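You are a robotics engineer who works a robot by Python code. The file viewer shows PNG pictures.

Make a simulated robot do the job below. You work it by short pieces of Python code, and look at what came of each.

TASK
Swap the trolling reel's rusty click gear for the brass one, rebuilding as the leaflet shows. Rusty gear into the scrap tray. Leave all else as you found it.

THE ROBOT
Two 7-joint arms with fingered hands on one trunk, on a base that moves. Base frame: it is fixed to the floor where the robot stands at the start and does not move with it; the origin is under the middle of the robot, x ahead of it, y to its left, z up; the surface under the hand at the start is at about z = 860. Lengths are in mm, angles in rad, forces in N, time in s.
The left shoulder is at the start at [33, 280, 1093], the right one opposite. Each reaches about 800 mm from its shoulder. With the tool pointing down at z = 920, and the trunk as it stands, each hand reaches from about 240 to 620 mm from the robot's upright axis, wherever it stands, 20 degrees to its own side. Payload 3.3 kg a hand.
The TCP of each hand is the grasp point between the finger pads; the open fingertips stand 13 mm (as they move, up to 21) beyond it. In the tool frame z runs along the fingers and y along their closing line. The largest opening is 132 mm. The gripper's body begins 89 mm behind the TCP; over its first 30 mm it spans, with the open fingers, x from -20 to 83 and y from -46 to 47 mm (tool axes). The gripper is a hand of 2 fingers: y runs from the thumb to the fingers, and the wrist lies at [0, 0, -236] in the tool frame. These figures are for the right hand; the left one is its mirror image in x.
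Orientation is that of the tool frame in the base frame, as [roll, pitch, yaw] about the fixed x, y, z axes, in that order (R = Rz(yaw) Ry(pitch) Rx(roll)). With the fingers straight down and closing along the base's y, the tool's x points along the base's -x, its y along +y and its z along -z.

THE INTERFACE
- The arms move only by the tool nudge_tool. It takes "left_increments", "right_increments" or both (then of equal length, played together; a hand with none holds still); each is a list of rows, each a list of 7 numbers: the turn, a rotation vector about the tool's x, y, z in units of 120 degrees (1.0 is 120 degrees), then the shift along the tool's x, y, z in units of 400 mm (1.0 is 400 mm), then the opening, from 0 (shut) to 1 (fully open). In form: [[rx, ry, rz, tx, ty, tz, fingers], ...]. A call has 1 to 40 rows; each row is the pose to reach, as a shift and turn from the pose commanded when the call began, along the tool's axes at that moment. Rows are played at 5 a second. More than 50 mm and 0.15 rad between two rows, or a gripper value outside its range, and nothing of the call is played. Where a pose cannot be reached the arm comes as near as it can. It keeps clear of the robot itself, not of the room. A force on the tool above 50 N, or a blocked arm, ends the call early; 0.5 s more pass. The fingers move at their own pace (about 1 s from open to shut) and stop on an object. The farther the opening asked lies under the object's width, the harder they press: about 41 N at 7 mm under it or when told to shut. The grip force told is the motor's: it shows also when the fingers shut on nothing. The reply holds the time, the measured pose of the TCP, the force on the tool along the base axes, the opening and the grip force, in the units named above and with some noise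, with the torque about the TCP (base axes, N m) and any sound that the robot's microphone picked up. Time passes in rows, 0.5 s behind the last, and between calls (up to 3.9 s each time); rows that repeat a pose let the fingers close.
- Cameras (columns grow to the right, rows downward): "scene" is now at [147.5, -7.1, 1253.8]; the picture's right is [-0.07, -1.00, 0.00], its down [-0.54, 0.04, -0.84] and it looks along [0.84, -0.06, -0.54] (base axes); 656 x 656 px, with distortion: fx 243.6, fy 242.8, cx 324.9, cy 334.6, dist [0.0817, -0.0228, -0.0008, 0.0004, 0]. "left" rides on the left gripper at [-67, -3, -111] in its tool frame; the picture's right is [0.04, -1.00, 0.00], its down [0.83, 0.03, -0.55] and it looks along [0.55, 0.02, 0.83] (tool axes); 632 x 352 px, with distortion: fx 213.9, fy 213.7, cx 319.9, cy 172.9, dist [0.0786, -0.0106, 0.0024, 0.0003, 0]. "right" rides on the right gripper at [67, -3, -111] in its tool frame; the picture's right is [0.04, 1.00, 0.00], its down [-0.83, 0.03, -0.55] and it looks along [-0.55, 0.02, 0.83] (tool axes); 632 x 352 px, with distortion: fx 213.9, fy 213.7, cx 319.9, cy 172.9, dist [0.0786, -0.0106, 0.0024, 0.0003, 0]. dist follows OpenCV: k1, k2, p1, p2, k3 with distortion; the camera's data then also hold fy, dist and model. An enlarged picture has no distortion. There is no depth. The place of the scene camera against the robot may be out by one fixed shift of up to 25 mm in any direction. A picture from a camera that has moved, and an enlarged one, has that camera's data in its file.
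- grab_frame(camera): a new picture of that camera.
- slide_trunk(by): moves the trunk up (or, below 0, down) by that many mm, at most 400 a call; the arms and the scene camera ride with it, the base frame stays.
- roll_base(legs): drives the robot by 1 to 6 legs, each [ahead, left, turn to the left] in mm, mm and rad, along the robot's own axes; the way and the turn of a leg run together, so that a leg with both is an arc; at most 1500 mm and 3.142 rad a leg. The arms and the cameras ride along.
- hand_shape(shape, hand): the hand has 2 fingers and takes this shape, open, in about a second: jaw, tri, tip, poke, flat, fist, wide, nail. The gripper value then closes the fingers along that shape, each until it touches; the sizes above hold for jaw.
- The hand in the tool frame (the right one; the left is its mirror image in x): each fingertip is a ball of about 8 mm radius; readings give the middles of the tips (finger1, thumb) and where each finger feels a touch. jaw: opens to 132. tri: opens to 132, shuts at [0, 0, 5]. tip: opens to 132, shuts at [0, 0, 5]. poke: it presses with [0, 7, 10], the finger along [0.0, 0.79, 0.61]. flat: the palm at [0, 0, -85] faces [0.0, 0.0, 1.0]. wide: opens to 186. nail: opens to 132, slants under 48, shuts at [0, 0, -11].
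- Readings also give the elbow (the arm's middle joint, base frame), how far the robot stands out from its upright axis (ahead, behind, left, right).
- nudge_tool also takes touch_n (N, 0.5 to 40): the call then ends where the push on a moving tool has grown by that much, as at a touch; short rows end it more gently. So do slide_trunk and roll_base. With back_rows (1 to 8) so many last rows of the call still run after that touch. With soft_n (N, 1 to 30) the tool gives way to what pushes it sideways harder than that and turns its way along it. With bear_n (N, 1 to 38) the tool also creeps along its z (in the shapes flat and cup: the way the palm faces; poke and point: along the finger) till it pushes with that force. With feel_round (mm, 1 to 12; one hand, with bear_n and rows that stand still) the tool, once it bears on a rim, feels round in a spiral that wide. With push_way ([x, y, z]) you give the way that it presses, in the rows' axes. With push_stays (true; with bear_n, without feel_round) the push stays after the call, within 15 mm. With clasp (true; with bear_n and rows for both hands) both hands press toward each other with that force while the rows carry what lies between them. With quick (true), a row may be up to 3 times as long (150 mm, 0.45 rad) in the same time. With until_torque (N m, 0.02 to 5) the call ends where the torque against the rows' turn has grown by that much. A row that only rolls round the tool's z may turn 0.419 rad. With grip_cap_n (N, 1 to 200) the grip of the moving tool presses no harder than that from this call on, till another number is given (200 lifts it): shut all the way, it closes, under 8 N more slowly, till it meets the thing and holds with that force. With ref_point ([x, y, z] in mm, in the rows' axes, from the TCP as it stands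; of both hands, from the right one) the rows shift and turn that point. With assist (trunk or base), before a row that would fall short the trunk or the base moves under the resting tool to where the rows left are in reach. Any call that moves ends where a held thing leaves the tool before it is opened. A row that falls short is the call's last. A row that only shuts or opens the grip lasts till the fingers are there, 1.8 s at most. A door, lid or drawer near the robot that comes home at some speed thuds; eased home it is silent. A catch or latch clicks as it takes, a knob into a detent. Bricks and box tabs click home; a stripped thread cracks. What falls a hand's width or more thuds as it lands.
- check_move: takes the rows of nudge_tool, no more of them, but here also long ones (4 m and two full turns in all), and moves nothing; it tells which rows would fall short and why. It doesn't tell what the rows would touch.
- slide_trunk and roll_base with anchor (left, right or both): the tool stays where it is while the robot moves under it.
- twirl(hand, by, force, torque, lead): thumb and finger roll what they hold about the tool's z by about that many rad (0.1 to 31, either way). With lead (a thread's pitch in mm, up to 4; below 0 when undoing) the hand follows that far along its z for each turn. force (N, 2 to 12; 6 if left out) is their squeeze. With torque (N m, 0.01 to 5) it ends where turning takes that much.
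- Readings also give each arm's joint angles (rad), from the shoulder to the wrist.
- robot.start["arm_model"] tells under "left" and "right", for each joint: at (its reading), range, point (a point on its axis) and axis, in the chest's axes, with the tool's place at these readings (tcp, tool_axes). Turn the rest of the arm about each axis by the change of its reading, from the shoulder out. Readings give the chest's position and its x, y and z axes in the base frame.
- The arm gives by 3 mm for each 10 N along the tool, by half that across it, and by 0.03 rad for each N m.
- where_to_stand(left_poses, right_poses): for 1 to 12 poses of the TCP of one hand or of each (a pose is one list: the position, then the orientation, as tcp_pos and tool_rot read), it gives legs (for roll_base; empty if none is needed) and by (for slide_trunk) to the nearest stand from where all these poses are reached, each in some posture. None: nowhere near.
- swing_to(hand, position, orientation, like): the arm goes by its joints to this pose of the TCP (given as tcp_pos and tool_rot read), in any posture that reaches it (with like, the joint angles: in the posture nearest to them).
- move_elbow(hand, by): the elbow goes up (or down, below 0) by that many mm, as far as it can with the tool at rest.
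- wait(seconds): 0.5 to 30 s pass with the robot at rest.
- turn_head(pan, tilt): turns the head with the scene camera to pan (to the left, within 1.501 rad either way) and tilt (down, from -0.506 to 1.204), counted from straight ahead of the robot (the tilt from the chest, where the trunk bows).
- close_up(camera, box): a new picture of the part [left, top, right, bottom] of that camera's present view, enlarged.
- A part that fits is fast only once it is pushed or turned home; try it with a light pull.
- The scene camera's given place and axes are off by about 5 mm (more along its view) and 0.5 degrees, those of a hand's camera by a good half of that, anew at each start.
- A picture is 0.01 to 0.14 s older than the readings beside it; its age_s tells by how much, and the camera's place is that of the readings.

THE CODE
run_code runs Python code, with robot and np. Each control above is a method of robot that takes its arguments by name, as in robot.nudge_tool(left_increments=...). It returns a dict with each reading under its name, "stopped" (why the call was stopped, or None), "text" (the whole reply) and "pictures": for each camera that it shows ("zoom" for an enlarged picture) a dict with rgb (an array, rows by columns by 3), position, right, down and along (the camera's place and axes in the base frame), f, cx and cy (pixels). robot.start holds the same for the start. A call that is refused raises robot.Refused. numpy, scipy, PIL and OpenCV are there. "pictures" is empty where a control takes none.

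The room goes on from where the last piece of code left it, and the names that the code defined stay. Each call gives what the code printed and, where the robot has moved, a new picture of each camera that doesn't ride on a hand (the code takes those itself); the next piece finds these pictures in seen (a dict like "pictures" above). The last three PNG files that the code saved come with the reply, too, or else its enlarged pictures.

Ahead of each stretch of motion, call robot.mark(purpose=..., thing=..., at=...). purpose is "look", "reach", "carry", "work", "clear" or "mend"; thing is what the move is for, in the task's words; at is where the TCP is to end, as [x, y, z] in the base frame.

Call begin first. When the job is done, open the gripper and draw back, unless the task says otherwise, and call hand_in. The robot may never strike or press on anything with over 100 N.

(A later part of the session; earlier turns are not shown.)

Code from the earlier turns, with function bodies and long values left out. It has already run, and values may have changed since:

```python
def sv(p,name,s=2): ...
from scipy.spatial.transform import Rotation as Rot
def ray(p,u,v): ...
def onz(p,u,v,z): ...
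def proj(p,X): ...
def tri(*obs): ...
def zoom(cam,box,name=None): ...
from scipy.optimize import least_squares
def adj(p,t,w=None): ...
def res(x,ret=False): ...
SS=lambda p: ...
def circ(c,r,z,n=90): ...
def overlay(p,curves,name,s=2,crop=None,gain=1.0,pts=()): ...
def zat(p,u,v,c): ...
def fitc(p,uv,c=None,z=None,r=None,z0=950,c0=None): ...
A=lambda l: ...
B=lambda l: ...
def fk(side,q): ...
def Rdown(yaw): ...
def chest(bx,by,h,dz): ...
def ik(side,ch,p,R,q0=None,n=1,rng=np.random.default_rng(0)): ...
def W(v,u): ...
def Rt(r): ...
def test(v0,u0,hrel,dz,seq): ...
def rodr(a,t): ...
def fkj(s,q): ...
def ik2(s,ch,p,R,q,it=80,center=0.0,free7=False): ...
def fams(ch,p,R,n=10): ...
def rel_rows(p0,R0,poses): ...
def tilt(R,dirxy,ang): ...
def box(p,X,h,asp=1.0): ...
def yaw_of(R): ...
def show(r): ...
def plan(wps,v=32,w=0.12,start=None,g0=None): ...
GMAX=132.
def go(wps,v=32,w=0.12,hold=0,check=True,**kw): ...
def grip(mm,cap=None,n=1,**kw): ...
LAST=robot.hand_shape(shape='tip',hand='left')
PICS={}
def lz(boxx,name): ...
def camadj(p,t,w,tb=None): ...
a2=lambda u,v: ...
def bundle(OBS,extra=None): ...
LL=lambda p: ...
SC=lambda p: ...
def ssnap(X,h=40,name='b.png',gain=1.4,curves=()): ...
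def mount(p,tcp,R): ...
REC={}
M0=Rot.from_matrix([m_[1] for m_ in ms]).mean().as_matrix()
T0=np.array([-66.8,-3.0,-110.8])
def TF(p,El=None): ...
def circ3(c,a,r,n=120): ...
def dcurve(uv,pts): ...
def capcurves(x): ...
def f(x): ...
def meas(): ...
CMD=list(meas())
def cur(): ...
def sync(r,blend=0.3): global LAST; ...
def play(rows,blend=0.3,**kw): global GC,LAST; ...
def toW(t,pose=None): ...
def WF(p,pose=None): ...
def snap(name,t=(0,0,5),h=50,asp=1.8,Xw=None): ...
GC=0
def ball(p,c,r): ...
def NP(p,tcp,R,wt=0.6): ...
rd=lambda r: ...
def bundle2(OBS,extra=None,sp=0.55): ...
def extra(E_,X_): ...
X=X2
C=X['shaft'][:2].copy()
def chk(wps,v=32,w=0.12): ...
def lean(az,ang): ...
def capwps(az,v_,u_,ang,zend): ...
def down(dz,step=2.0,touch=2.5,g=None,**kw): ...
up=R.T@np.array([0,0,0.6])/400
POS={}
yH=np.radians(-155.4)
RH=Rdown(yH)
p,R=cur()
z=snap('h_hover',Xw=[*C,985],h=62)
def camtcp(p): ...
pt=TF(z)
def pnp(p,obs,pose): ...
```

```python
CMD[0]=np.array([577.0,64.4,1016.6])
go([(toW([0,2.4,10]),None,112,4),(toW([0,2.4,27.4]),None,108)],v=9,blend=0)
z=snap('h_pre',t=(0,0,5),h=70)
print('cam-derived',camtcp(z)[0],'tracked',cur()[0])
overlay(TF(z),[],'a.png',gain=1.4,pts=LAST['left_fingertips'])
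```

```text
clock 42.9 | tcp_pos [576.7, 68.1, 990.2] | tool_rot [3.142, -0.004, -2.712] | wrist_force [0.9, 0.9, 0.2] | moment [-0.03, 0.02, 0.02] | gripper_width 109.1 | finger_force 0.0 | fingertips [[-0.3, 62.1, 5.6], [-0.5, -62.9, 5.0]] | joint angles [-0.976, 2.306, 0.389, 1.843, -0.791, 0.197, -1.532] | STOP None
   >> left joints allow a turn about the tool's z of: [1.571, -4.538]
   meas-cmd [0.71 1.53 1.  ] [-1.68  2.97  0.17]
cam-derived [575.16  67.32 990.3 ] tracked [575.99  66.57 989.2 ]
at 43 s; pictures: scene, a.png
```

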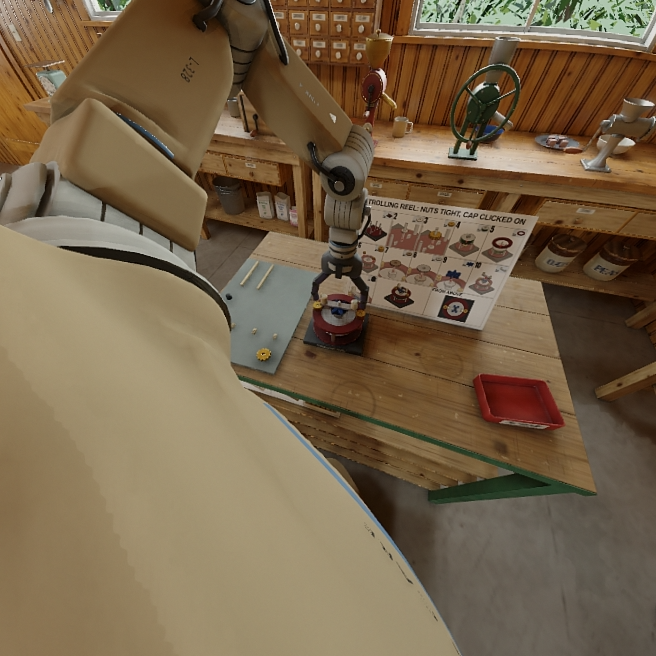

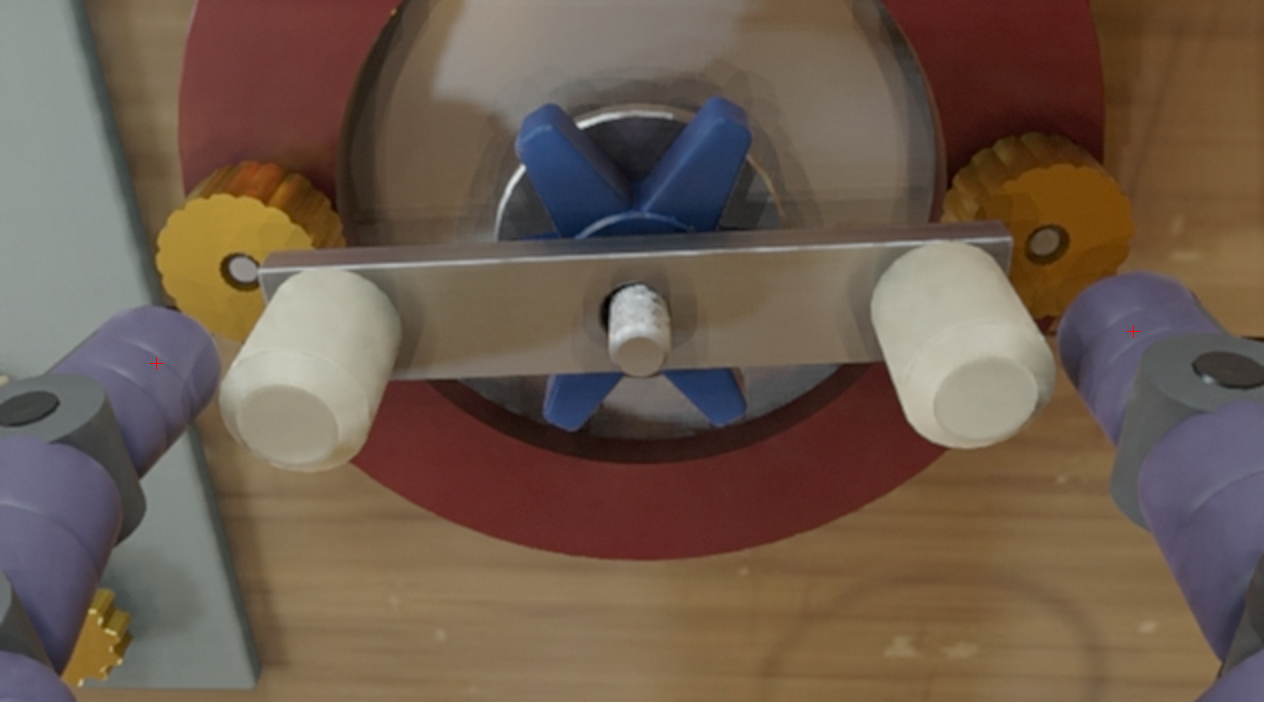

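```python
pt=TF(z)
sol,e=pnp(z,[(X['shaft'],a2(640,355)),(X['nutR'],a2(1046,242)),(X['nutL'],a2(242,270))],cur());print(sol,e)
h=sol[2]-999.4
kl,kr=onz(pt,*a2(289,423),h),onz(pt,*a2(987,399),h);print(kl,kr,np.linalg.norm(kl-kr),'shaft',onz(pt,*a2(640,355),sol[2]-986.7))
if max(abs(kl[0]),abs(kr[0]))<1.2:
    robot.mark(purpose='carry',thing="reel's handle",at=[*map(float,W(410,150)),885])
    grip(0,cap=8,blend=0)
    z=snap('h_grip',t=(0,0,5),h=70);overlay(TF(z),[],'a.png',gain=1.4,pts=LAST['left_fingertips'])
```

```text
[575.58  66.81 990.73   0.  ] 0.049812848988446304
[ 0.23 40.85 -8.67] [ -0.06 -41.15  -8.67] 82.0012644364606 shaft [ 0.03 -0.74  4.03]
  clock 44.2 | tcp_pos [576.8, 68.2, 990.2] | tool_rot [3.142, -0.004, -2.712] | wrist_force [-1.2, 0.3, 0.3] | moment [0.03, 0.0, 0.03] | gripper_width 94.2 | finger_force 8.2 | fingertips [[-0.4, 54.6, 5.4], [-0.2, -58.1, 5.2]] | joint angles [-0.976, 2.306, 0.389, 1.843, -0.791, 0.197, -1.532] | STOP None
   >> left_mean force: [0.14, 0.09, -0.14] / left_touch: [[1.1, 48.1, 4.7], [-1.2, -51.6, 4.2]] / left joints allow a turn about the tool's z of: [1.571, -4.538]
   meas-cmd [0.81 1.63 1.  ] [-1.68  2.97  0.17]
at 44 s; pictures: scene, a.png
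```

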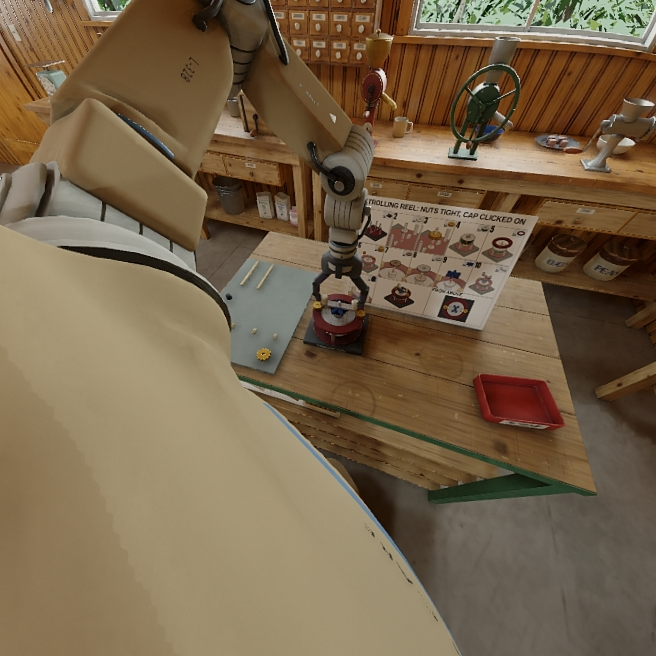

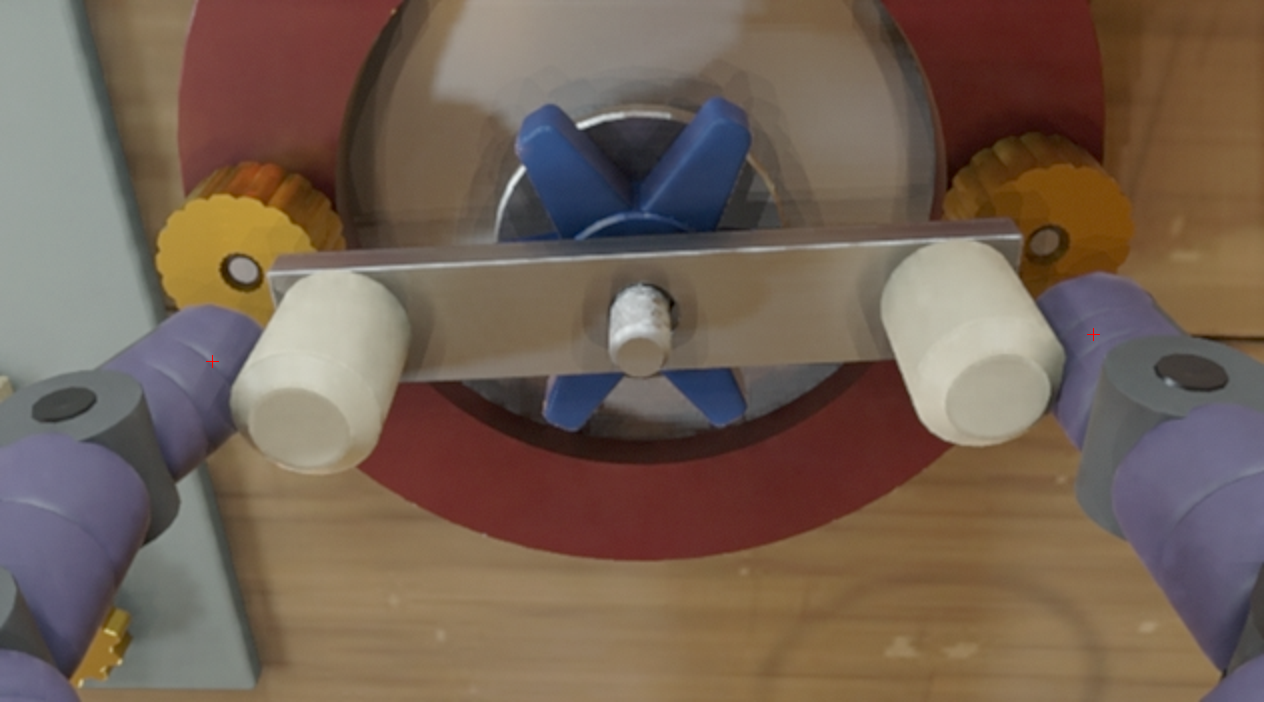

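```python
p,R=cur();REC['handle']=(p,R)
hp=W(412,150)
go([(p+[0,0,32],R,0,8),([*W(545,0),1012],R,0,50),([*hp,925],R,0,20),([*hp,894],R,0)],v=[7,28,28,14],blend=0)
z=snap('h_mat',t=(0,0,5),h=70);overlay(TF(z),[],'a.png',gain=1.4)
print('cam-derived',camtcp(z)[0],'tracked',cur()[0])
zz=ssnap([*C,965],25,'b.png',gain=1.6);PICS['star_scene']=zz
```

```text
clock 48.6 | tcp_pos [328.7, 288.2, 894.3] | tool_rot [3.142, -0.004, -2.712] | wrist_force [0.6, -0.2, 0.1] | moment [0.02, -0.02, -0.01] | gripper_width 92.6 | finger_force 8.6 | fingertips [[0.2, 52.8, 6.1], [0.3, -56.9, 5.1]] | joint angles [0.096, 1.881, -1.511, 2.019, -0.152, -0.133, -2.346] | STOP None
   >> left_touch: [[1.1, 48.1, 5.0], [-0.4, -52.3, 3.6]] / left joints allow a turn about the tool's z of: [0.698, -5.411]
   meas-cmd [-2.18  0.52  0.3 ] [-1.68  2.97  0.17]
cam-derived [329.35 288.36 894.18] tracked [330.88 287.68 894.  ]
at 49 s; pictures: scene, a.png, b.png
```

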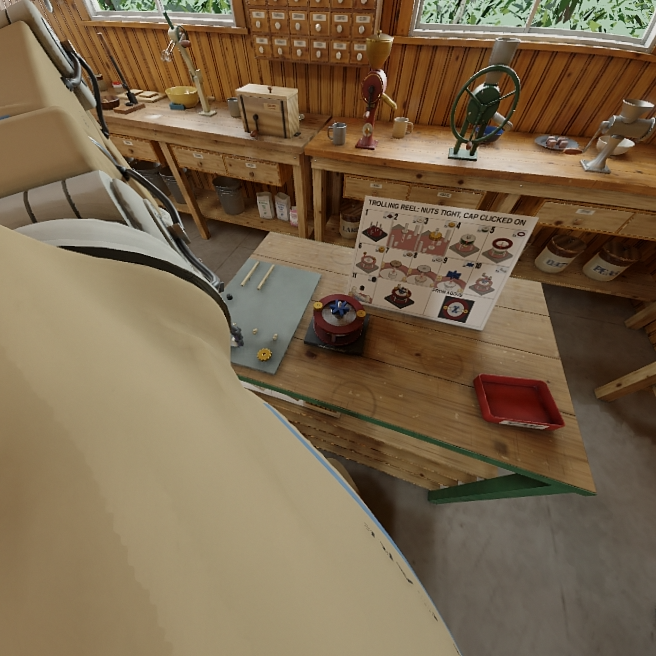

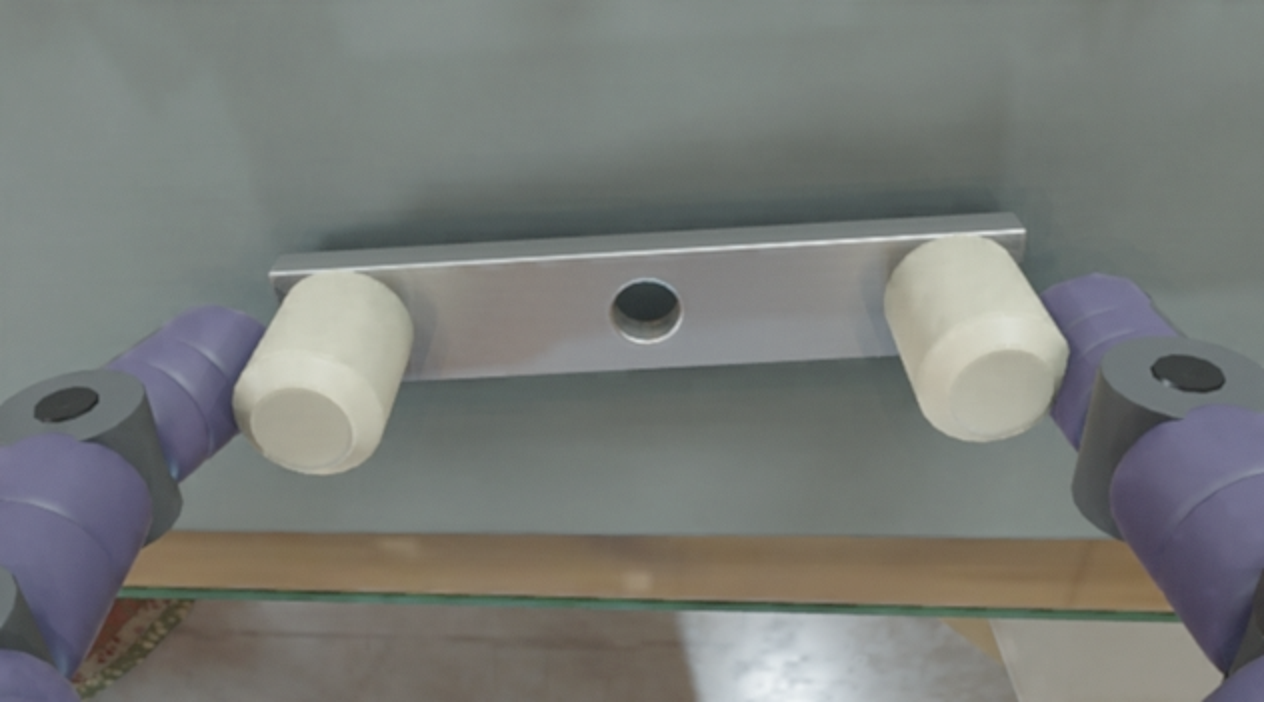

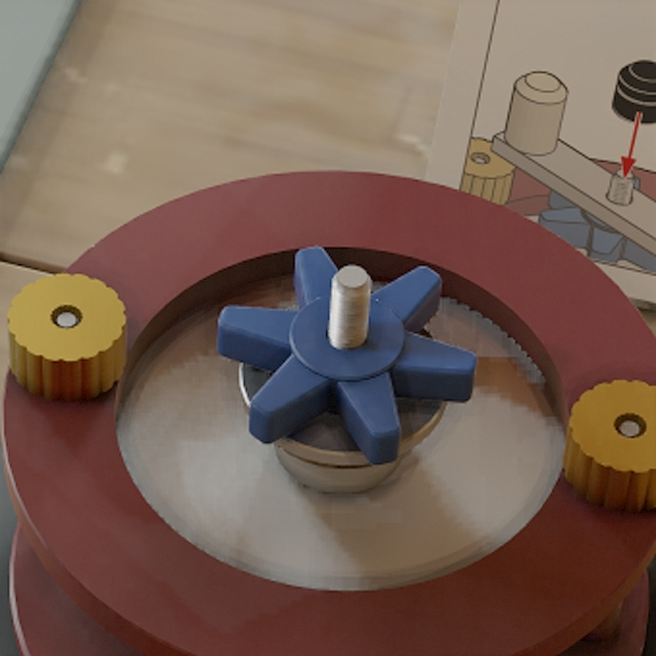

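```python
def cmdpose():
    """commanded TCP from check_move's fingertip report (dithered), nothing moves"""
    import re
    p,R=cur();out=[];tips=np.array(LAST['left_fingertips']).mean(0)
    for k in range(3):
        d=np.ones(3)*k/3
        t=robot.check_move(left_increments=[[0,0,0,*map(float,R.T@d/400),GC]])['text']
        m=re.search(r'base frame\): (\[\[.*\]\])',t);out.append(np.array(eval(m.group(1))).mean(0)-d)
    return np.mean(out,0)-R@tips
r=down(10,step=1.5,touch=2)
print('cmd',cmdpose())
REC['handle_mat']=meas()
robot.mark(purpose='clear',thing="reel's handle",at=[329,288,925])
grip(108,n=1,blend=0)
z=snap('h_rel',t=(0,0,5),h=70);overlay(TF(z),[],'a.png',gain=1.4)
print('cam-derived',camtcp(z)[0],'tracked',cur()[0],'cmd',cmdpose())
ps=SC(PICS['star_scene'])
print('star hub top',fitc(ps,[(290,338),(347,379),(404,345),(310,308)],c=C,z0=970))
print([ (onz(ps,u,v,968.5)[:2]-C) for u,v in [(222,320),(475,361),(255,410),(385,427),(308,248),(433,272)]])
```

```text
clock 50.2 | tcp_pos [329.9, 287.6, 890.4] | tool_rot [-3.14, -0.004, -2.712] | wrist_force [-0.3, -0.3, -0.1] | moment [-0.03, -0.02, 0.03] | gripper_width 92.2 | finger_force 7.9 | fingertips [[0.2, 52.8, 6.1], [0.1, -57.1, 4.0]] | joint angles [0.094, 1.866, -1.51, 2.007, -0.152, -0.136, -2.346] | STOP stopped in row 5 (left hand): the force on the tool changed by as much as was asked; the commanded pose now lies on the row's line, as far along as the tool got
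   >> left_touch: [[1.2, 47.6, 4.8], [-1.3, -51.5, 3.6]] / left joints allow a turn about the tool's z of: [0.698, -5.411] / stopped in row 5 (left hand): the force on the tool changed by as much as was asked; the commanded pose now lies on the row's line, as far along as the tool got
   meas-cmd [-0.98 -0.08  6.4 ] [-2.75  2.48  0.17]
cmd [330.26 288.7  891.05]
  clock 51.3 | tcp_pos [329.8, 287.7, 890.5] | tool_rot [3.142, -0.002, -2.712] | wrist_force [0.4, 0.3, 0.6] | moment [-0.01, 0.01, -0.01] | gripper_width 108.1 | finger_force 0.0 | fingertips [[-0.9, 62.5, 5.1], [0.8, -62.0, 4.8]] | joint angles [0.094, 1.866, -1.51, 2.007, -0.152, -0.136, -2.346] | STOP None
   >> left_mean force: [0.17, 0.04, -0.03] / left joints allow a turn about the tool's z of: [0.698, -5.411]
   meas-cmd [-0.1  0.1  0.1] [ 1.91 -1.32 -0.  ]
cam-derived [328.83 288.73 890.4 ] tracked [329.9 287.6 890.4] cmd [330.07 288.27 891.12]
star hub top (array([575.84,  66.13]), 968.0, 11.47, 0.32)
[array([-12.72,  22.75]), array([ 11.19, -24.39]), array([-27.78,   2.44]), array([-14.77, -20.64]), array([14.8 , 21.33]), array([25.88, -3.12])]
at 51 s; pictures: scene, a.png
```

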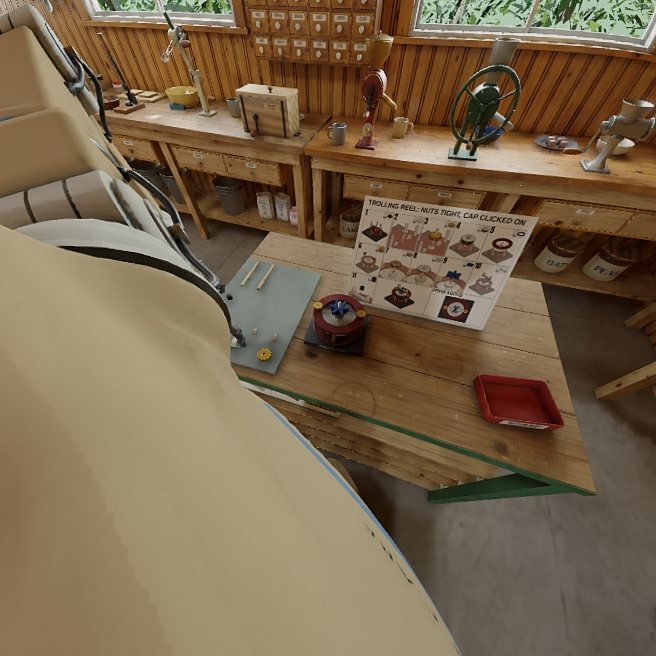

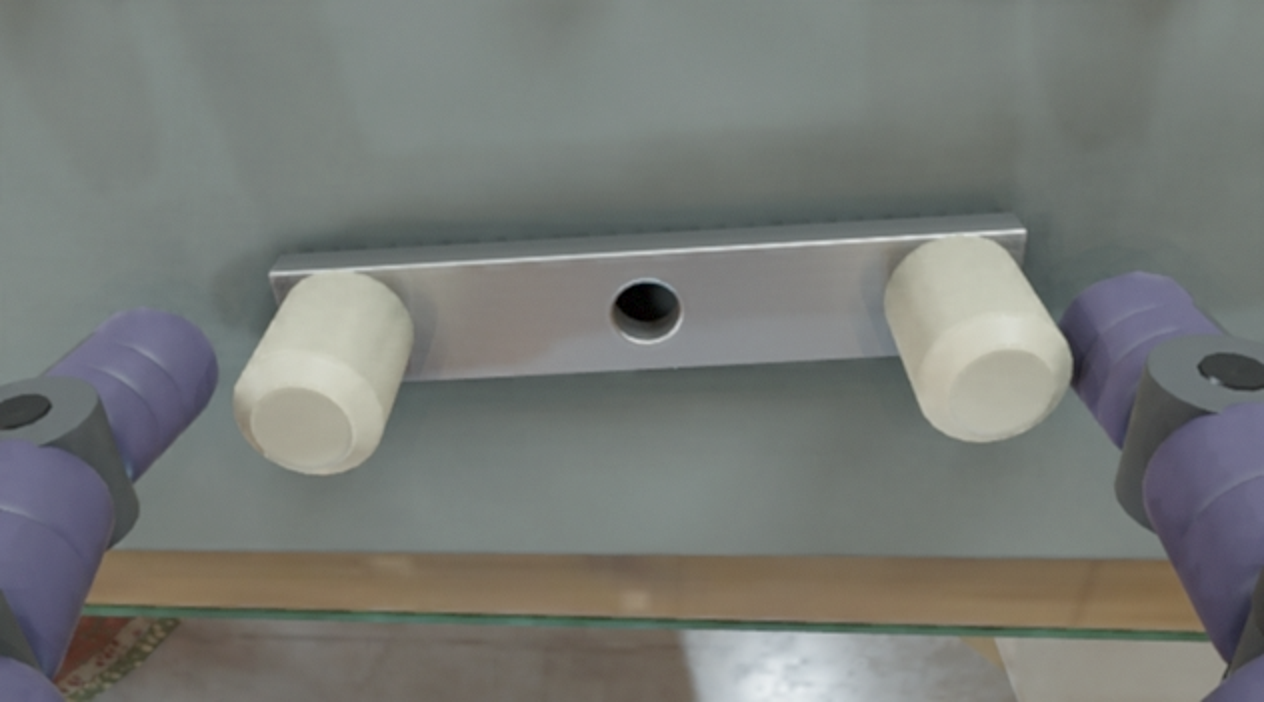

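```python
CMD[0]=np.array([330.0,288.2,890.9]);REC['handle_mat']=cur()
p,R=cur();yS=np.radians(-184.7);RS=Rdown(yS)
robot.mark(purpose='reach',thing='blue star nut',at=[*map(float,C),970])
go([(p+[0,0,34],R,108,12),([*W(520,0),1010],Rdown(np.radians(-165)),70,50),([*C,1015],RS,46,14),([*C,992],RS,46)],v=[14,32,30,10],blend=0)
z=snap('s_hover',Xw=[*C,970],h=45)
print('cam-derived',camtcp(z)[0],'tracked',cur()[0],'cmd',cmdpose())
overlay(WF(z),[circ(C,11.5,968.5),circ(C,3.2,986.7)],'a.png',gain=1.4)
z2=snap('s_thread',Xw=[*C,978],h=16);overlay(z2,[],'b.png',gain=1.0)
```

```text
clock 55.2 | tcp_pos [576.5, 67.3, 992.1] | tool_rot [3.139, -0.002, 3.064] | wrist_force [-0.6, 0.9, 0.2] | moment [-0.02, 0.04, 0.02] | gripper_width 46.0 | finger_force 0.0 | fingertips [[-0.1, 31.6, 5.0], [-0.2, -32.2, 3.8]] | joint angles [-0.986, 2.302, 0.412, 1.84, -0.81, 0.192, -2.04] | STOP None
   >> left joints allow a turn about the tool's z of: [1.047, -5.061]
   meas-cmd [0.66 1.17 0.1 ] [2.74 1.79 4.44]
cam-derived [575.85  66.99 990.17] tracked [575.84  66.13 992.  ] cmd [575.88  66.14 991.07]
at 55 s; pictures: scene, a.png, b.png
```

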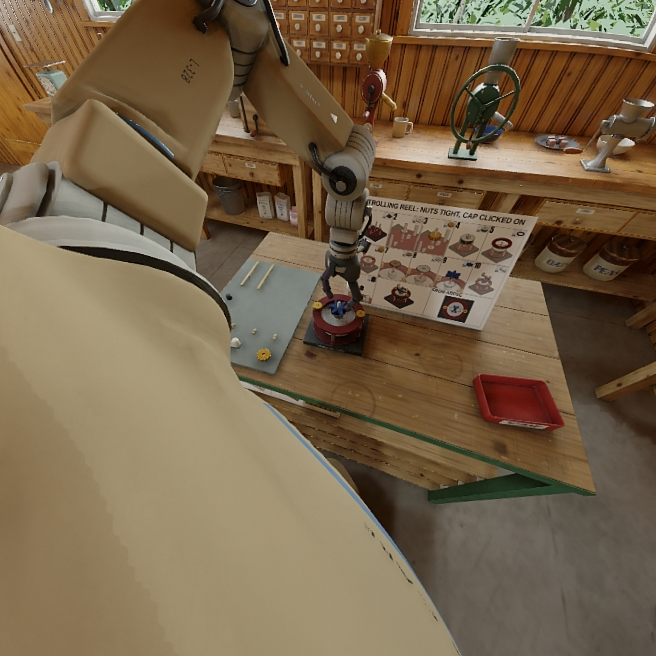

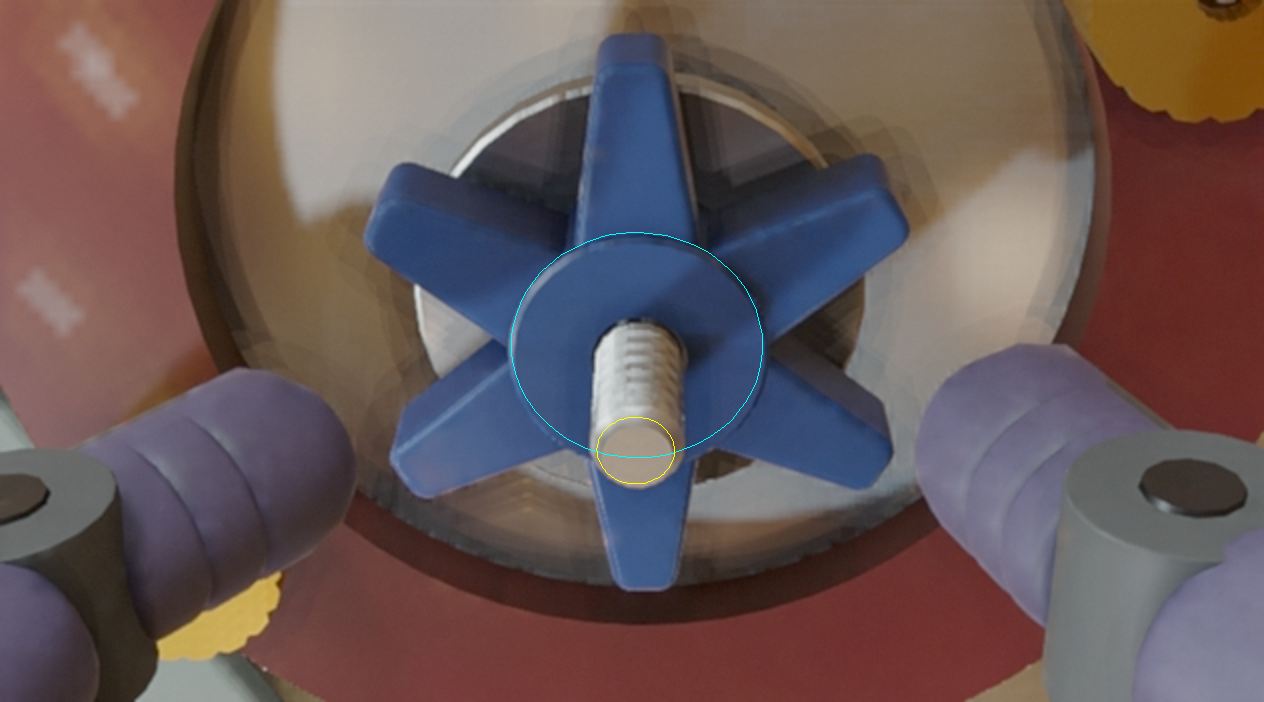

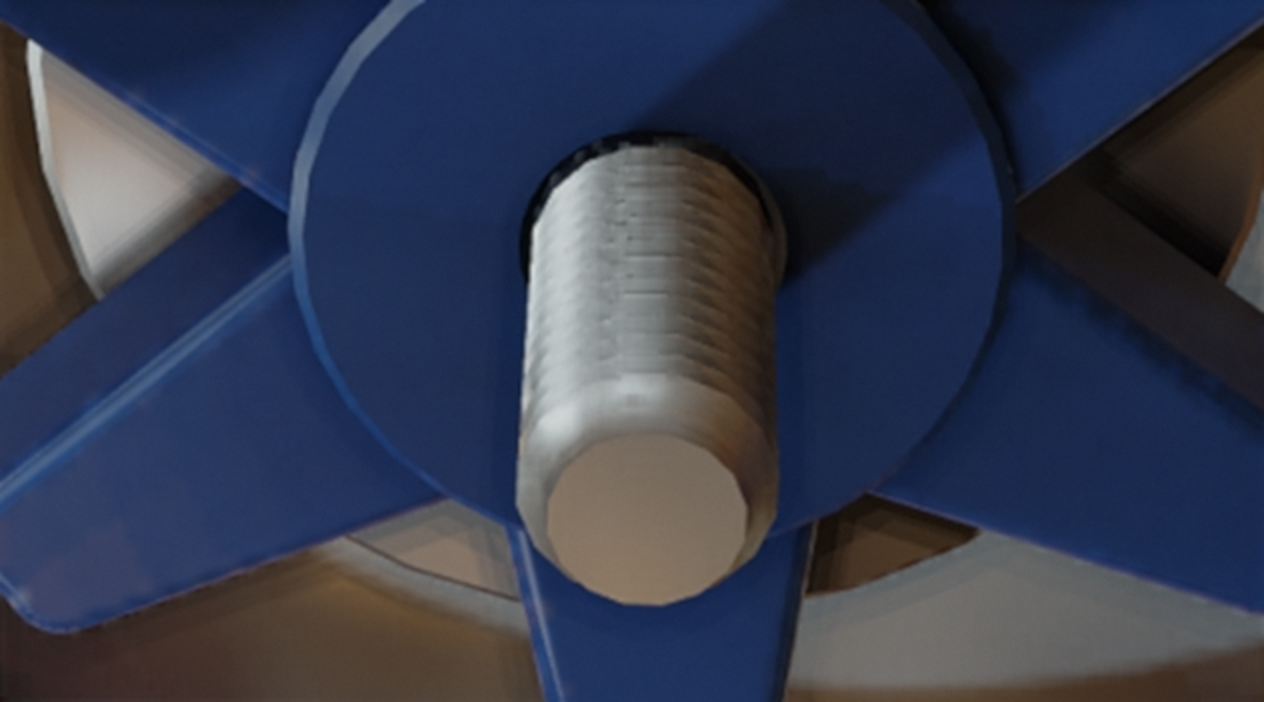

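```python
pt=TF(PICS['s_thread']);
print('top',fitc(pt,A([(547,520),(747,515),(648,434),(650,605),(575,460),(720,580)]),z=5.0))
print('hub',fitc(pt,A([(289,230),(1017,215),(330,380),(420,470),(880,490),(975,365),(940,30),(360,30)]),z=23.2))
for zt in (991,992): print(onz(pt,*a2(647,519),zt-986.7))
pt1=TF(PICS['s_hover'])
tp=[onz(pt1,*a2(*q),24.5) for q in [(633,66),(645,590),(375,228),(878,470),(897,212),(410,478)]]
print([np.degrees(np.arctan2(*(tp[i+1]-tp[i])[1::-1])) for i in (0,2,4)],[np.linalg.norm(tp[i+1]-tp[i]) for i in (0,2,4)])
```

```text
top (array([ 0.53, -0.18]), 5.0, 2.97, 0.02)
hub (array([ 0.67, -0.24]), 23.2, 11.96, 0.15)
[ 0.05 -0.19  4.3 ]
[ 0.65 -0.16  5.3 ]
[np.float64(1.1690190948053498), np.float64(-59.4599614540808), np.float64(60.83572481562584)] [np.float64(53.68387243534435), np.float64(52.668109945349094), np.float64(52.6291383736239)]
at 55 s; pictures: none, as the robot has not moved
```

```python
Rn=cur()[1]@Rot.from_euler('z',0.012).as_matrix()
go([(toW([0.7,0,8]),Rn,44,3),(toW([0.7,0,22]),Rn,41)],v=8,blend=0)
robot.mark(purpose='work',thing='blue star nut',at=[*map(float,C),972])
grip(0,cap=10,blend=0)
z=snap('s_grip',t=(0,0,-5),h=45);overlay(TF(z),[],'a.png',gain=1.4)
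print('cam-derived',camtcp(z)[0],'tracked',cur()[0])
```

```text
clock 56.6 | tcp_pos [575.3, 67.6, 968.0] | tool_rot [3.138, -0.005, 3.047] | wrist_force [0.7, -0.1, -0.6] | moment [0.04, 0.0, -0.04] | gripper_width 40.5 | finger_force 0.0 | fingertips [[0.2, 27.8, 4.6], [-0.8, -29.3, 4.8]] | joint angles [-1.063, 2.309, 0.408, 1.812, -0.756, 0.157, -2.058] | STOP None
   >> left joints allow a turn about the tool's z of: [1.047, -5.061]
   meas-cmd [ 0.16  1.41 -2.  ] [ 4.05  4.64 -0.57]
  clock 57.7 | tcp_pos [576.5, 68.2, 969.3] | tool_rot [3.136, -0.005, 3.049] | wrist_force [3.7, 2.0, 3.1] | moment [0.15, -0.15, 0.08] | gripper_width 27.4 | finger_force 9.0 | fingertips [[0.9, 20.8, 5.3], [-0.9, -25.7, 5.2]] | joint angles [-1.059, 2.311, 0.408, 1.813, -0.759, 0.159, -2.056] | STOP None
   >> left_mean force: [1.4, 0.02, 0.73] / left_touch: [[-4.4, 19.6, 13.4], -] / left joints allow a turn about the tool's z of: [1.047, -5.061]
   meas-cmd [ 1.36  2.01 -0.7 ] [6.03 4.46 1.42]
cam-derived [576.01  68.06 969.91] tracked [575.14  66.19 970.  ]
at 58 s; pictures: scene, a.png
```

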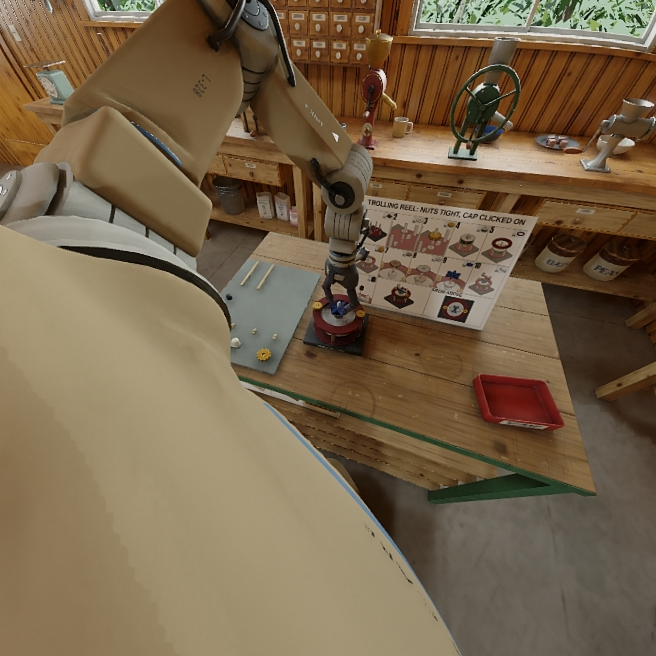

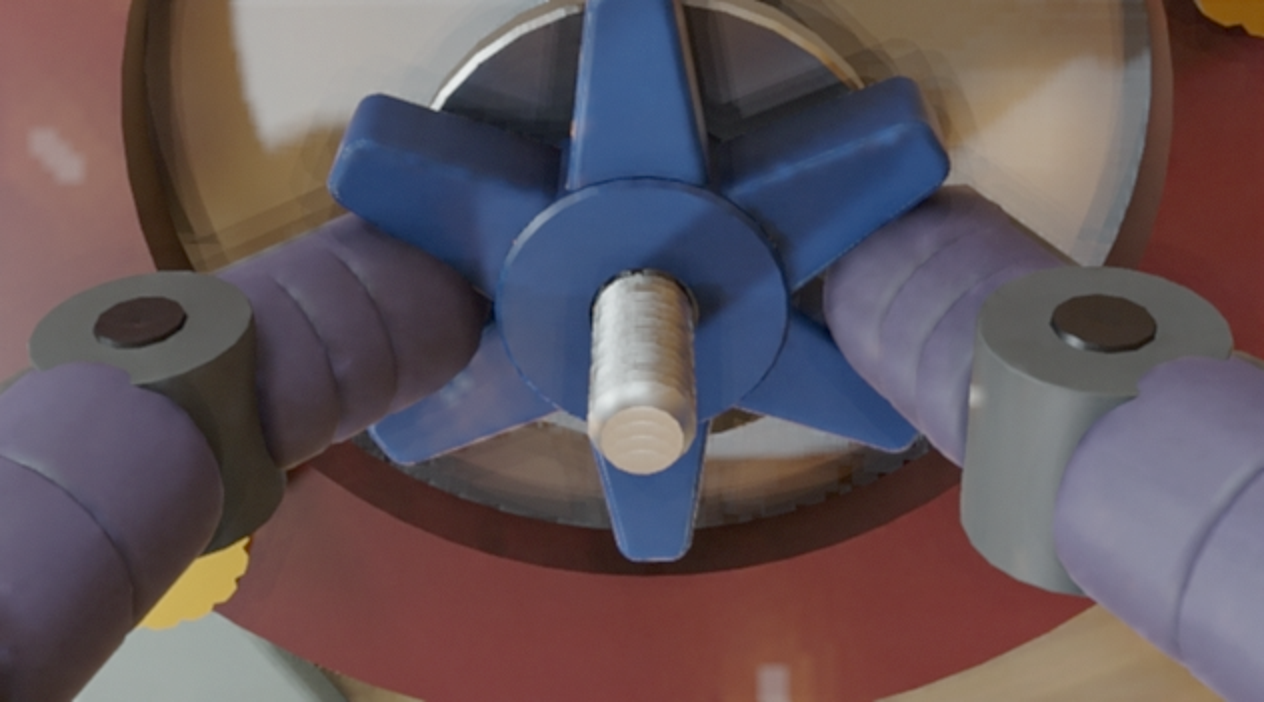

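```python
pt=TF(z)
def axis_fit(z,top,hub=None):
    pt=TF(z);c,zt,_,e=fitc(pt,A(top),r=3.0,z0=-15,c0=[0,0]);return c,zt,e
hub=fitc(pt,A([(496,305),(790,300),(645,177),(540,210),(750,208),(560,402),(740,393)]),r=12,z0=0,c0=[0,0]);print('hub',hub)
print('top',onz(pt,*a2(642,440),hub[1]-18.2))
CMD[1]=Rot.from_rotvec([0.003,0.0035,0]).as_matrix()@CMD[1]
def turn(deg,lead=0.0,dz=0.0,dxy=(0,0),g=None,step=0.38,level=True,**kw):
    """turn about the vertical by deg (+ = anticlockwise from above), rising by lead per turn"""
    p,R=cur();a=np.radians(deg);n=max(2,int(np.ceil(abs(a)/step+1.2)))
    sp=np.ones(n)
    if n>=4: sp[0]=.45;sp[-1]=.45
    fr=np.cumsum(sp)/sp.sum();gg=GC if g is None else g/GMAX
    Rl=Rdown(yaw_of(R)) if level else R
    dl=Rot.from_matrix(R.T@Rl).as_rotvec()
    poses=[]
    for i,f_ in enumerate(fr):
        k=min(1,(i+1)/2)
        poses.append((p+[dxy[0]*k,dxy[1]*k,dz*k+lead*deg/360*f_],Rot.from_euler('z',a*f_).as_matrix()@R@Rot.from_rotvec(dl*k).as_matrix(),gg))
    rows=rel_rows(p,R,poses)
    return play(rows,**kw)
r=turn(60,lead=2.5,dz=1.2,step=0.14,until_torque=1.0,blend=0)
z=snap('s_t1',t=(0,0,-5),h=45);overlay(TF(z),[],'a.png',gain=1.4)
print('cam-derived',camtcp(z)[0],'tracked',cur()[0])
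```

```text
hub (array([ 0.53, -0.69]), 3.4, 12.0, 0.17)
top [  1.03  -0.58 -14.8 ]
  clock 60.1 | tcp_pos [574.6, 66.3, 971.0] | tool_rot [-3.138, 0.005, -2.186] | wrist_force [-0.1, 1.8, -3.1] | moment [-0.02, -0.01, -0.09] | gripper_width 18.2 | finger_force 10.2 | fingertips [[-0.4, 14.0, 5.3], [-0.3, -16.6, 3.7]] | joint angles [-1.079, 2.279, 0.463, 1.822, -0.803, 0.127, -1.021] | STOP None
   >> left_touch: [[-0.1, 12.8, 7.1], [-1.1, -16.4, 4.6]] / left joints allow a turn about the tool's z of: [2.094, -4.014]
   meas-cmd [-0.54  0.11 -0.62] [ 2.   -5.82  2.41]
cam-derived [573.87  67.24 970.37] tracked [575.14  66.19 971.62]
at 60 s; pictures: scene, a.png
```

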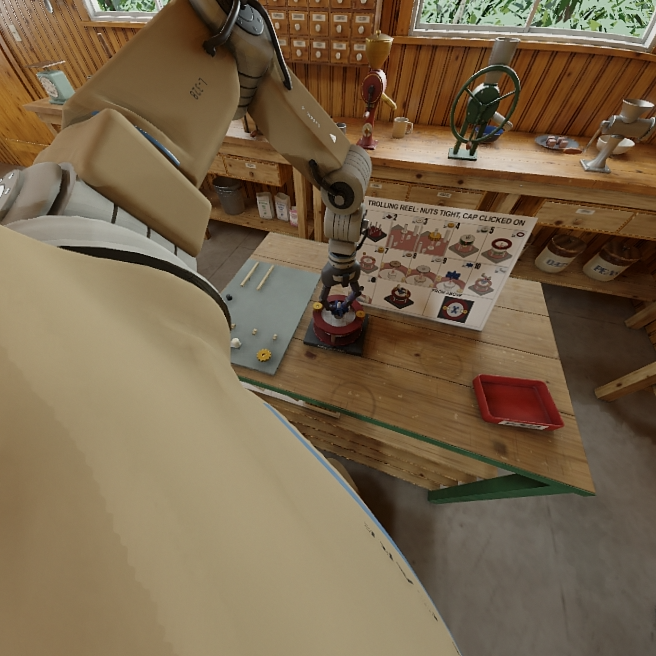

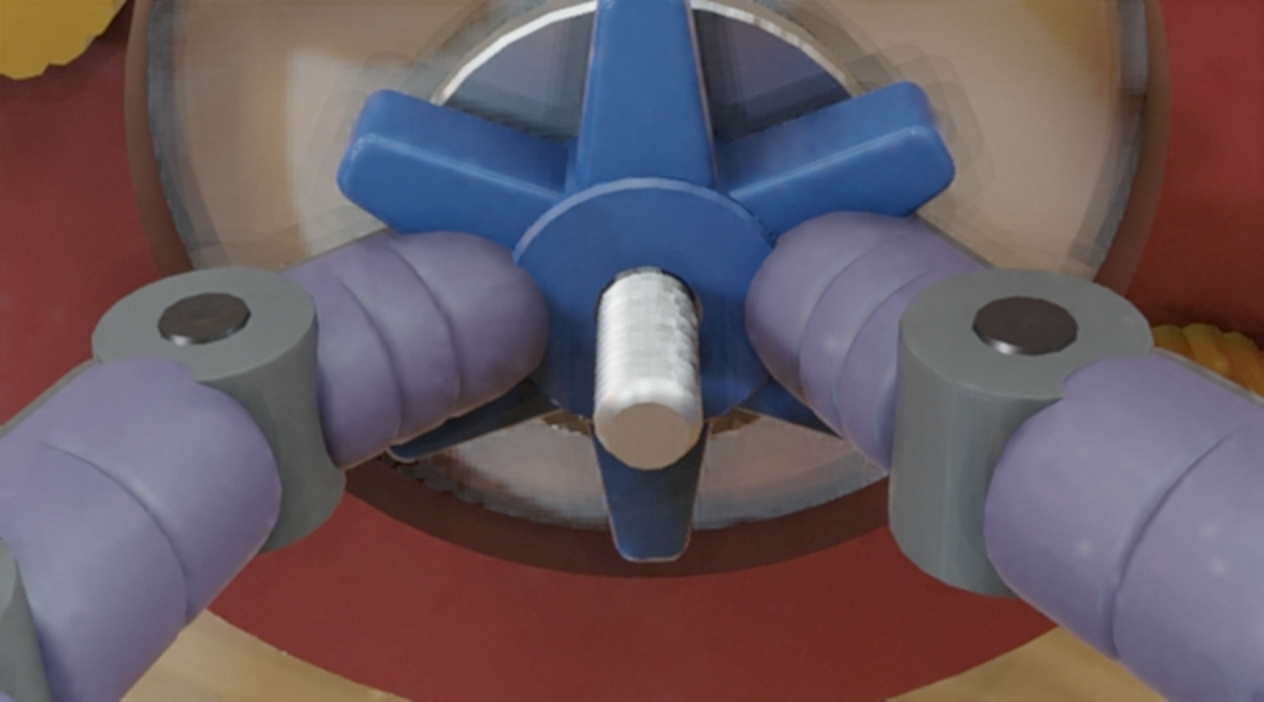

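```python
def starh(z,hubpts,top):
    pt=TF(z);c,zh,_,e=fitc(pt,A(hubpts),r=12,z0=0,c0=[0,0]);t=zat(pt,*a2(*top),c)
    print('hub',c,zh,e,'top',t,'=> hub below top',round(zh-t[2],2));return c,zh,t[2]
starh(PICS['s_grip'],[(496,305),(790,300),(645,177),(540,210),(750,208),(560,402),(740,393)],(642,440))
starh(z,[(514,250),(645,177),(560,200),(735,199),(775,240),(560,400),(740,397)],(648,435))
r=turn(207,lead=2.5,until_torque=1.0,blend=0)
z=snap('s_t2',t=(0,0,-5),h=45);overlay(TF(z),[],'a.png',gain=1.4)
print('cam-derived',camtcp(z)[0],'tracked',cur()[0])
zz=ssnap([*C,965],25,'b.png',gain=1.6)
```

```text
hub [ 0.53 -0.69] 3.4 0.17 top [  0.52  -0.61 -15.5 ] => hub below top 18.9
hub [ 1.03 -0.99] 4.0 0.07 top [  1.03  -1.02 -14.19] => hub below top 18.19
  clock 62.6 | tcp_pos [576.3, 66.1, 971.4] | tool_rot [3.136, -0.001, 1.431] | wrist_force [4.2, -0.3, -3.7] | moment [0.01, -0.02, 0.0] | gripper_width 17.4 | finger_force 10.0 | fingertips [[-0.1, 15.3, 5.4], [0.1, -16.0, 4.0]] | joint angles [-1.098, 2.248, 0.52, 1.817, -0.852, 0.122, 2.573] | STOP None
   >> left_touch: [[-1.1, 13.4, 6.9], [-0.9, -15.7, 4.6]] / left joints allow a turn about the tool's z of: [5.76, -0.349]
   meas-cmd [ 1.16 -0.09 -1.65] [ 0.19 -5.68  6.59]
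cam-derived [575.76  66.47 971.08] tracked [575.14  66.19 973.05]
at 63 s; pictures: scene, a.png, b.png
```

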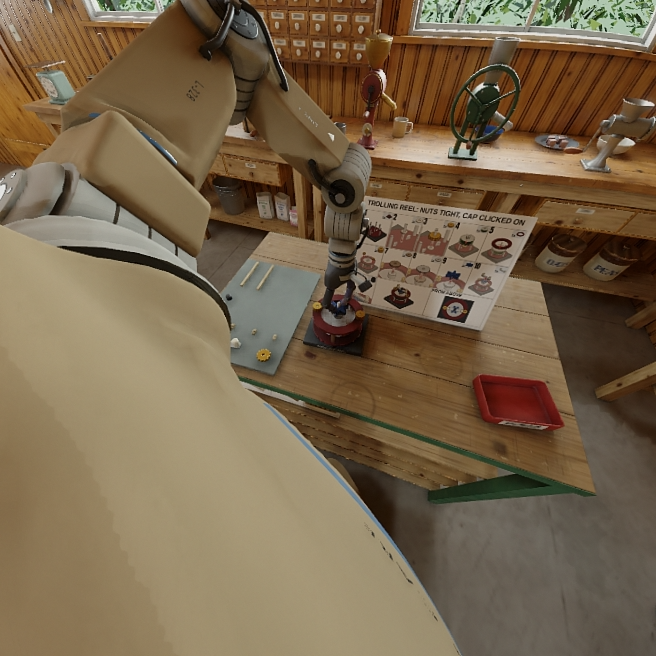

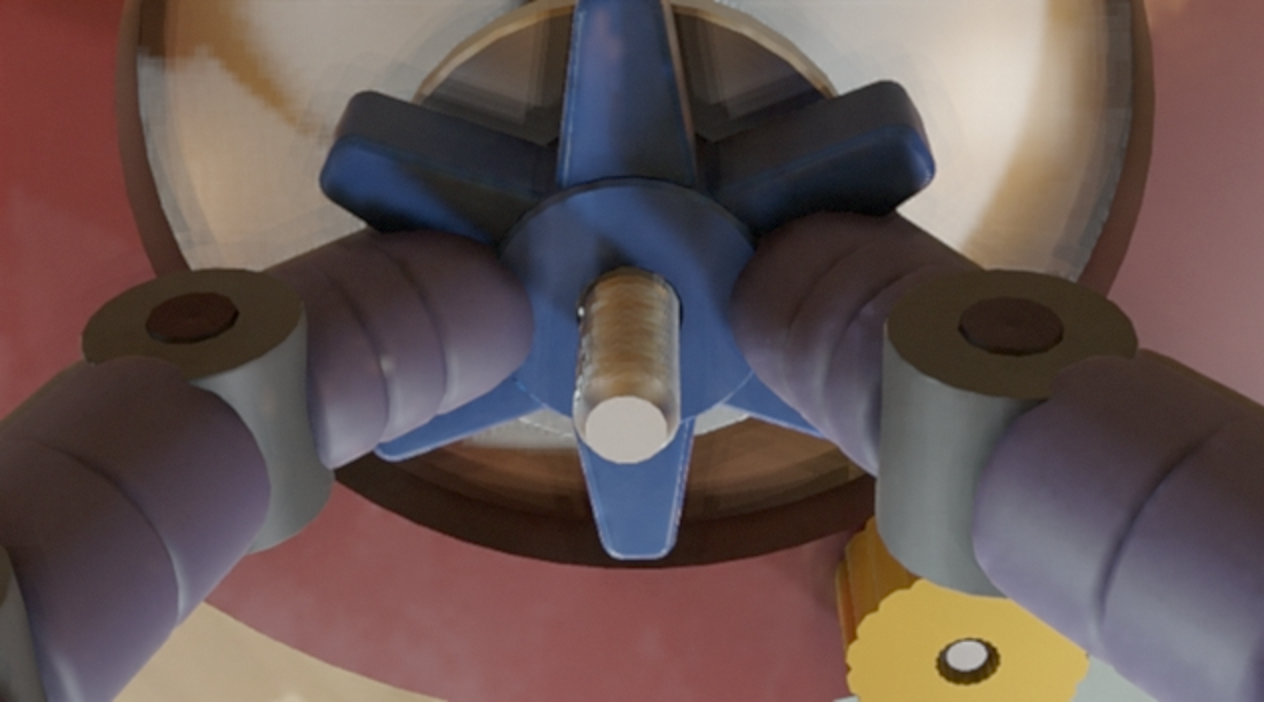

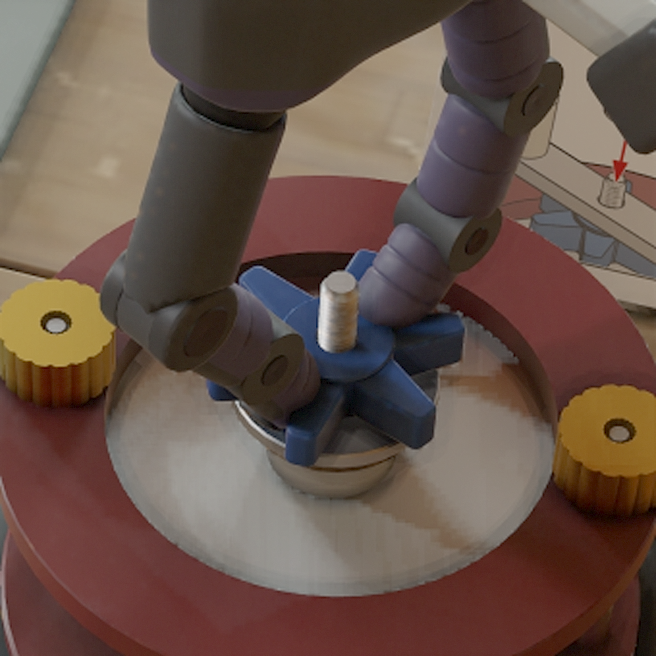

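```python
def edgefit(p,c,r,z,angs=None,search=1.2,free=('x','y'),sign=0,it=3,chan=None,verbose=False,rmin=4):
    """fit a level circle to image edges; angs in degrees (frame of p). returns c,r,z,rms,n,pts"""
    from scipy.ndimage import map_coordinates,gaussian_filter
    img=p['rgb'].astype(float)
    if chan is not None: img=(img@np.array(chan,float))[...,None]
    img=gaussian_filter(img,(0.6,0.6,0))
    x=np.array([c[0],c[1],r,z],float);idx=[['x','y','r','z'].index(k) for k in free]
    angs=np.radians(np.arange(0,360,4) if angs is None else np.array(angs))
    for k in range(it):
        sr=search if k==0 else max(0.35,search/(1+1.5*k));ds=np.linspace(-sr,sr,41);P_=[]
        for a_ in angs:
            Xs=np.stack([x[0]+(x[2]+ds)*np.cos(a_),x[1]+(x[2]+ds)*np.sin(a_),x[3]+0*ds],1);uv=proj(p,Xs)
            if uv.min()<1 or uv[:,0].max()>img.shape[1]-2 or uv[:,1].max()>img.shape[0]-2: continue
            v=np.stack([map_coordinates(img[...,j],[uv[:,1],uv[:,0]],order=3 if False else 1) for j in range(img.shape[2])],1)
            L=np.linalg.norm(uv[1]-uv[0]);g=np.gradient(gaussian_filter(v,(max(0.5,0.6/L),0)),axis=0)/L
            m=np.linalg.norm(g,axis=1) if sign==0 else sign*g.sum(1)
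            j=int(np.argmax(m))
            if 1<j<39 and m[j]>rmin: P_.append(uv[j])
        P_=np.array(P_)
        def f(y):
            xx=x.copy();xx[idx]=y
            return [np.linalg.norm(onz(p,u,v,xx[3])[:2]-xx[:2])-xx[2] for u,v in P_]
        s=least_squares(f,x[idx],loss='cauchy',f_scale=0.1);x[idx]=s.x
    return x,round(float(np.median(np.abs(s.fun))),3),len(P_)
for k,ch,ct in (('s_grip',(.53,-.69),(642,440)),('s_t1',(1,-1),(648,435)),('s_t2',(1,.5),(626,429))):
    pt=TF(PICS[k])
    t0=onz(pt,*a2(*ct),-15)
    top=edgefit(pt,t0[:2],3.0,-15,search=0.5,free=('x','y'))
    hub=edgefit(pt,top[0][:2],12,3,angs=list(range(130,232,4))+list(range(20,50,3))+list(range(310,340,3)),search=1.0,free=('z','y'))
    print(k,top,hub,hub[0][3]+15)
```

```text
s_grip (array([  0.91,  -0.58,   3.  , -15.  ]), 0.033, 90) (array([ 0.91, -0.61, 12.  ,  3.38]), 0.089, 44) 18.380980098011683
s_t1 (array([  0.51,  -1.03,   3.  , -15.  ]), 0.018, 86) (array([ 0.51, -0.91, 12.  ,  2.57]), 0.036, 45) 17.565252885514614
s_t2 (array([ -0.05,   0.56,   3.  , -15.  ]), 0.035, 90) (array([-0.05,  0.5 , 12.  ,  1.71]), 0.104, 44) 16.711075330958018
at 63 s; pictures: none, as the robot has not moved
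```

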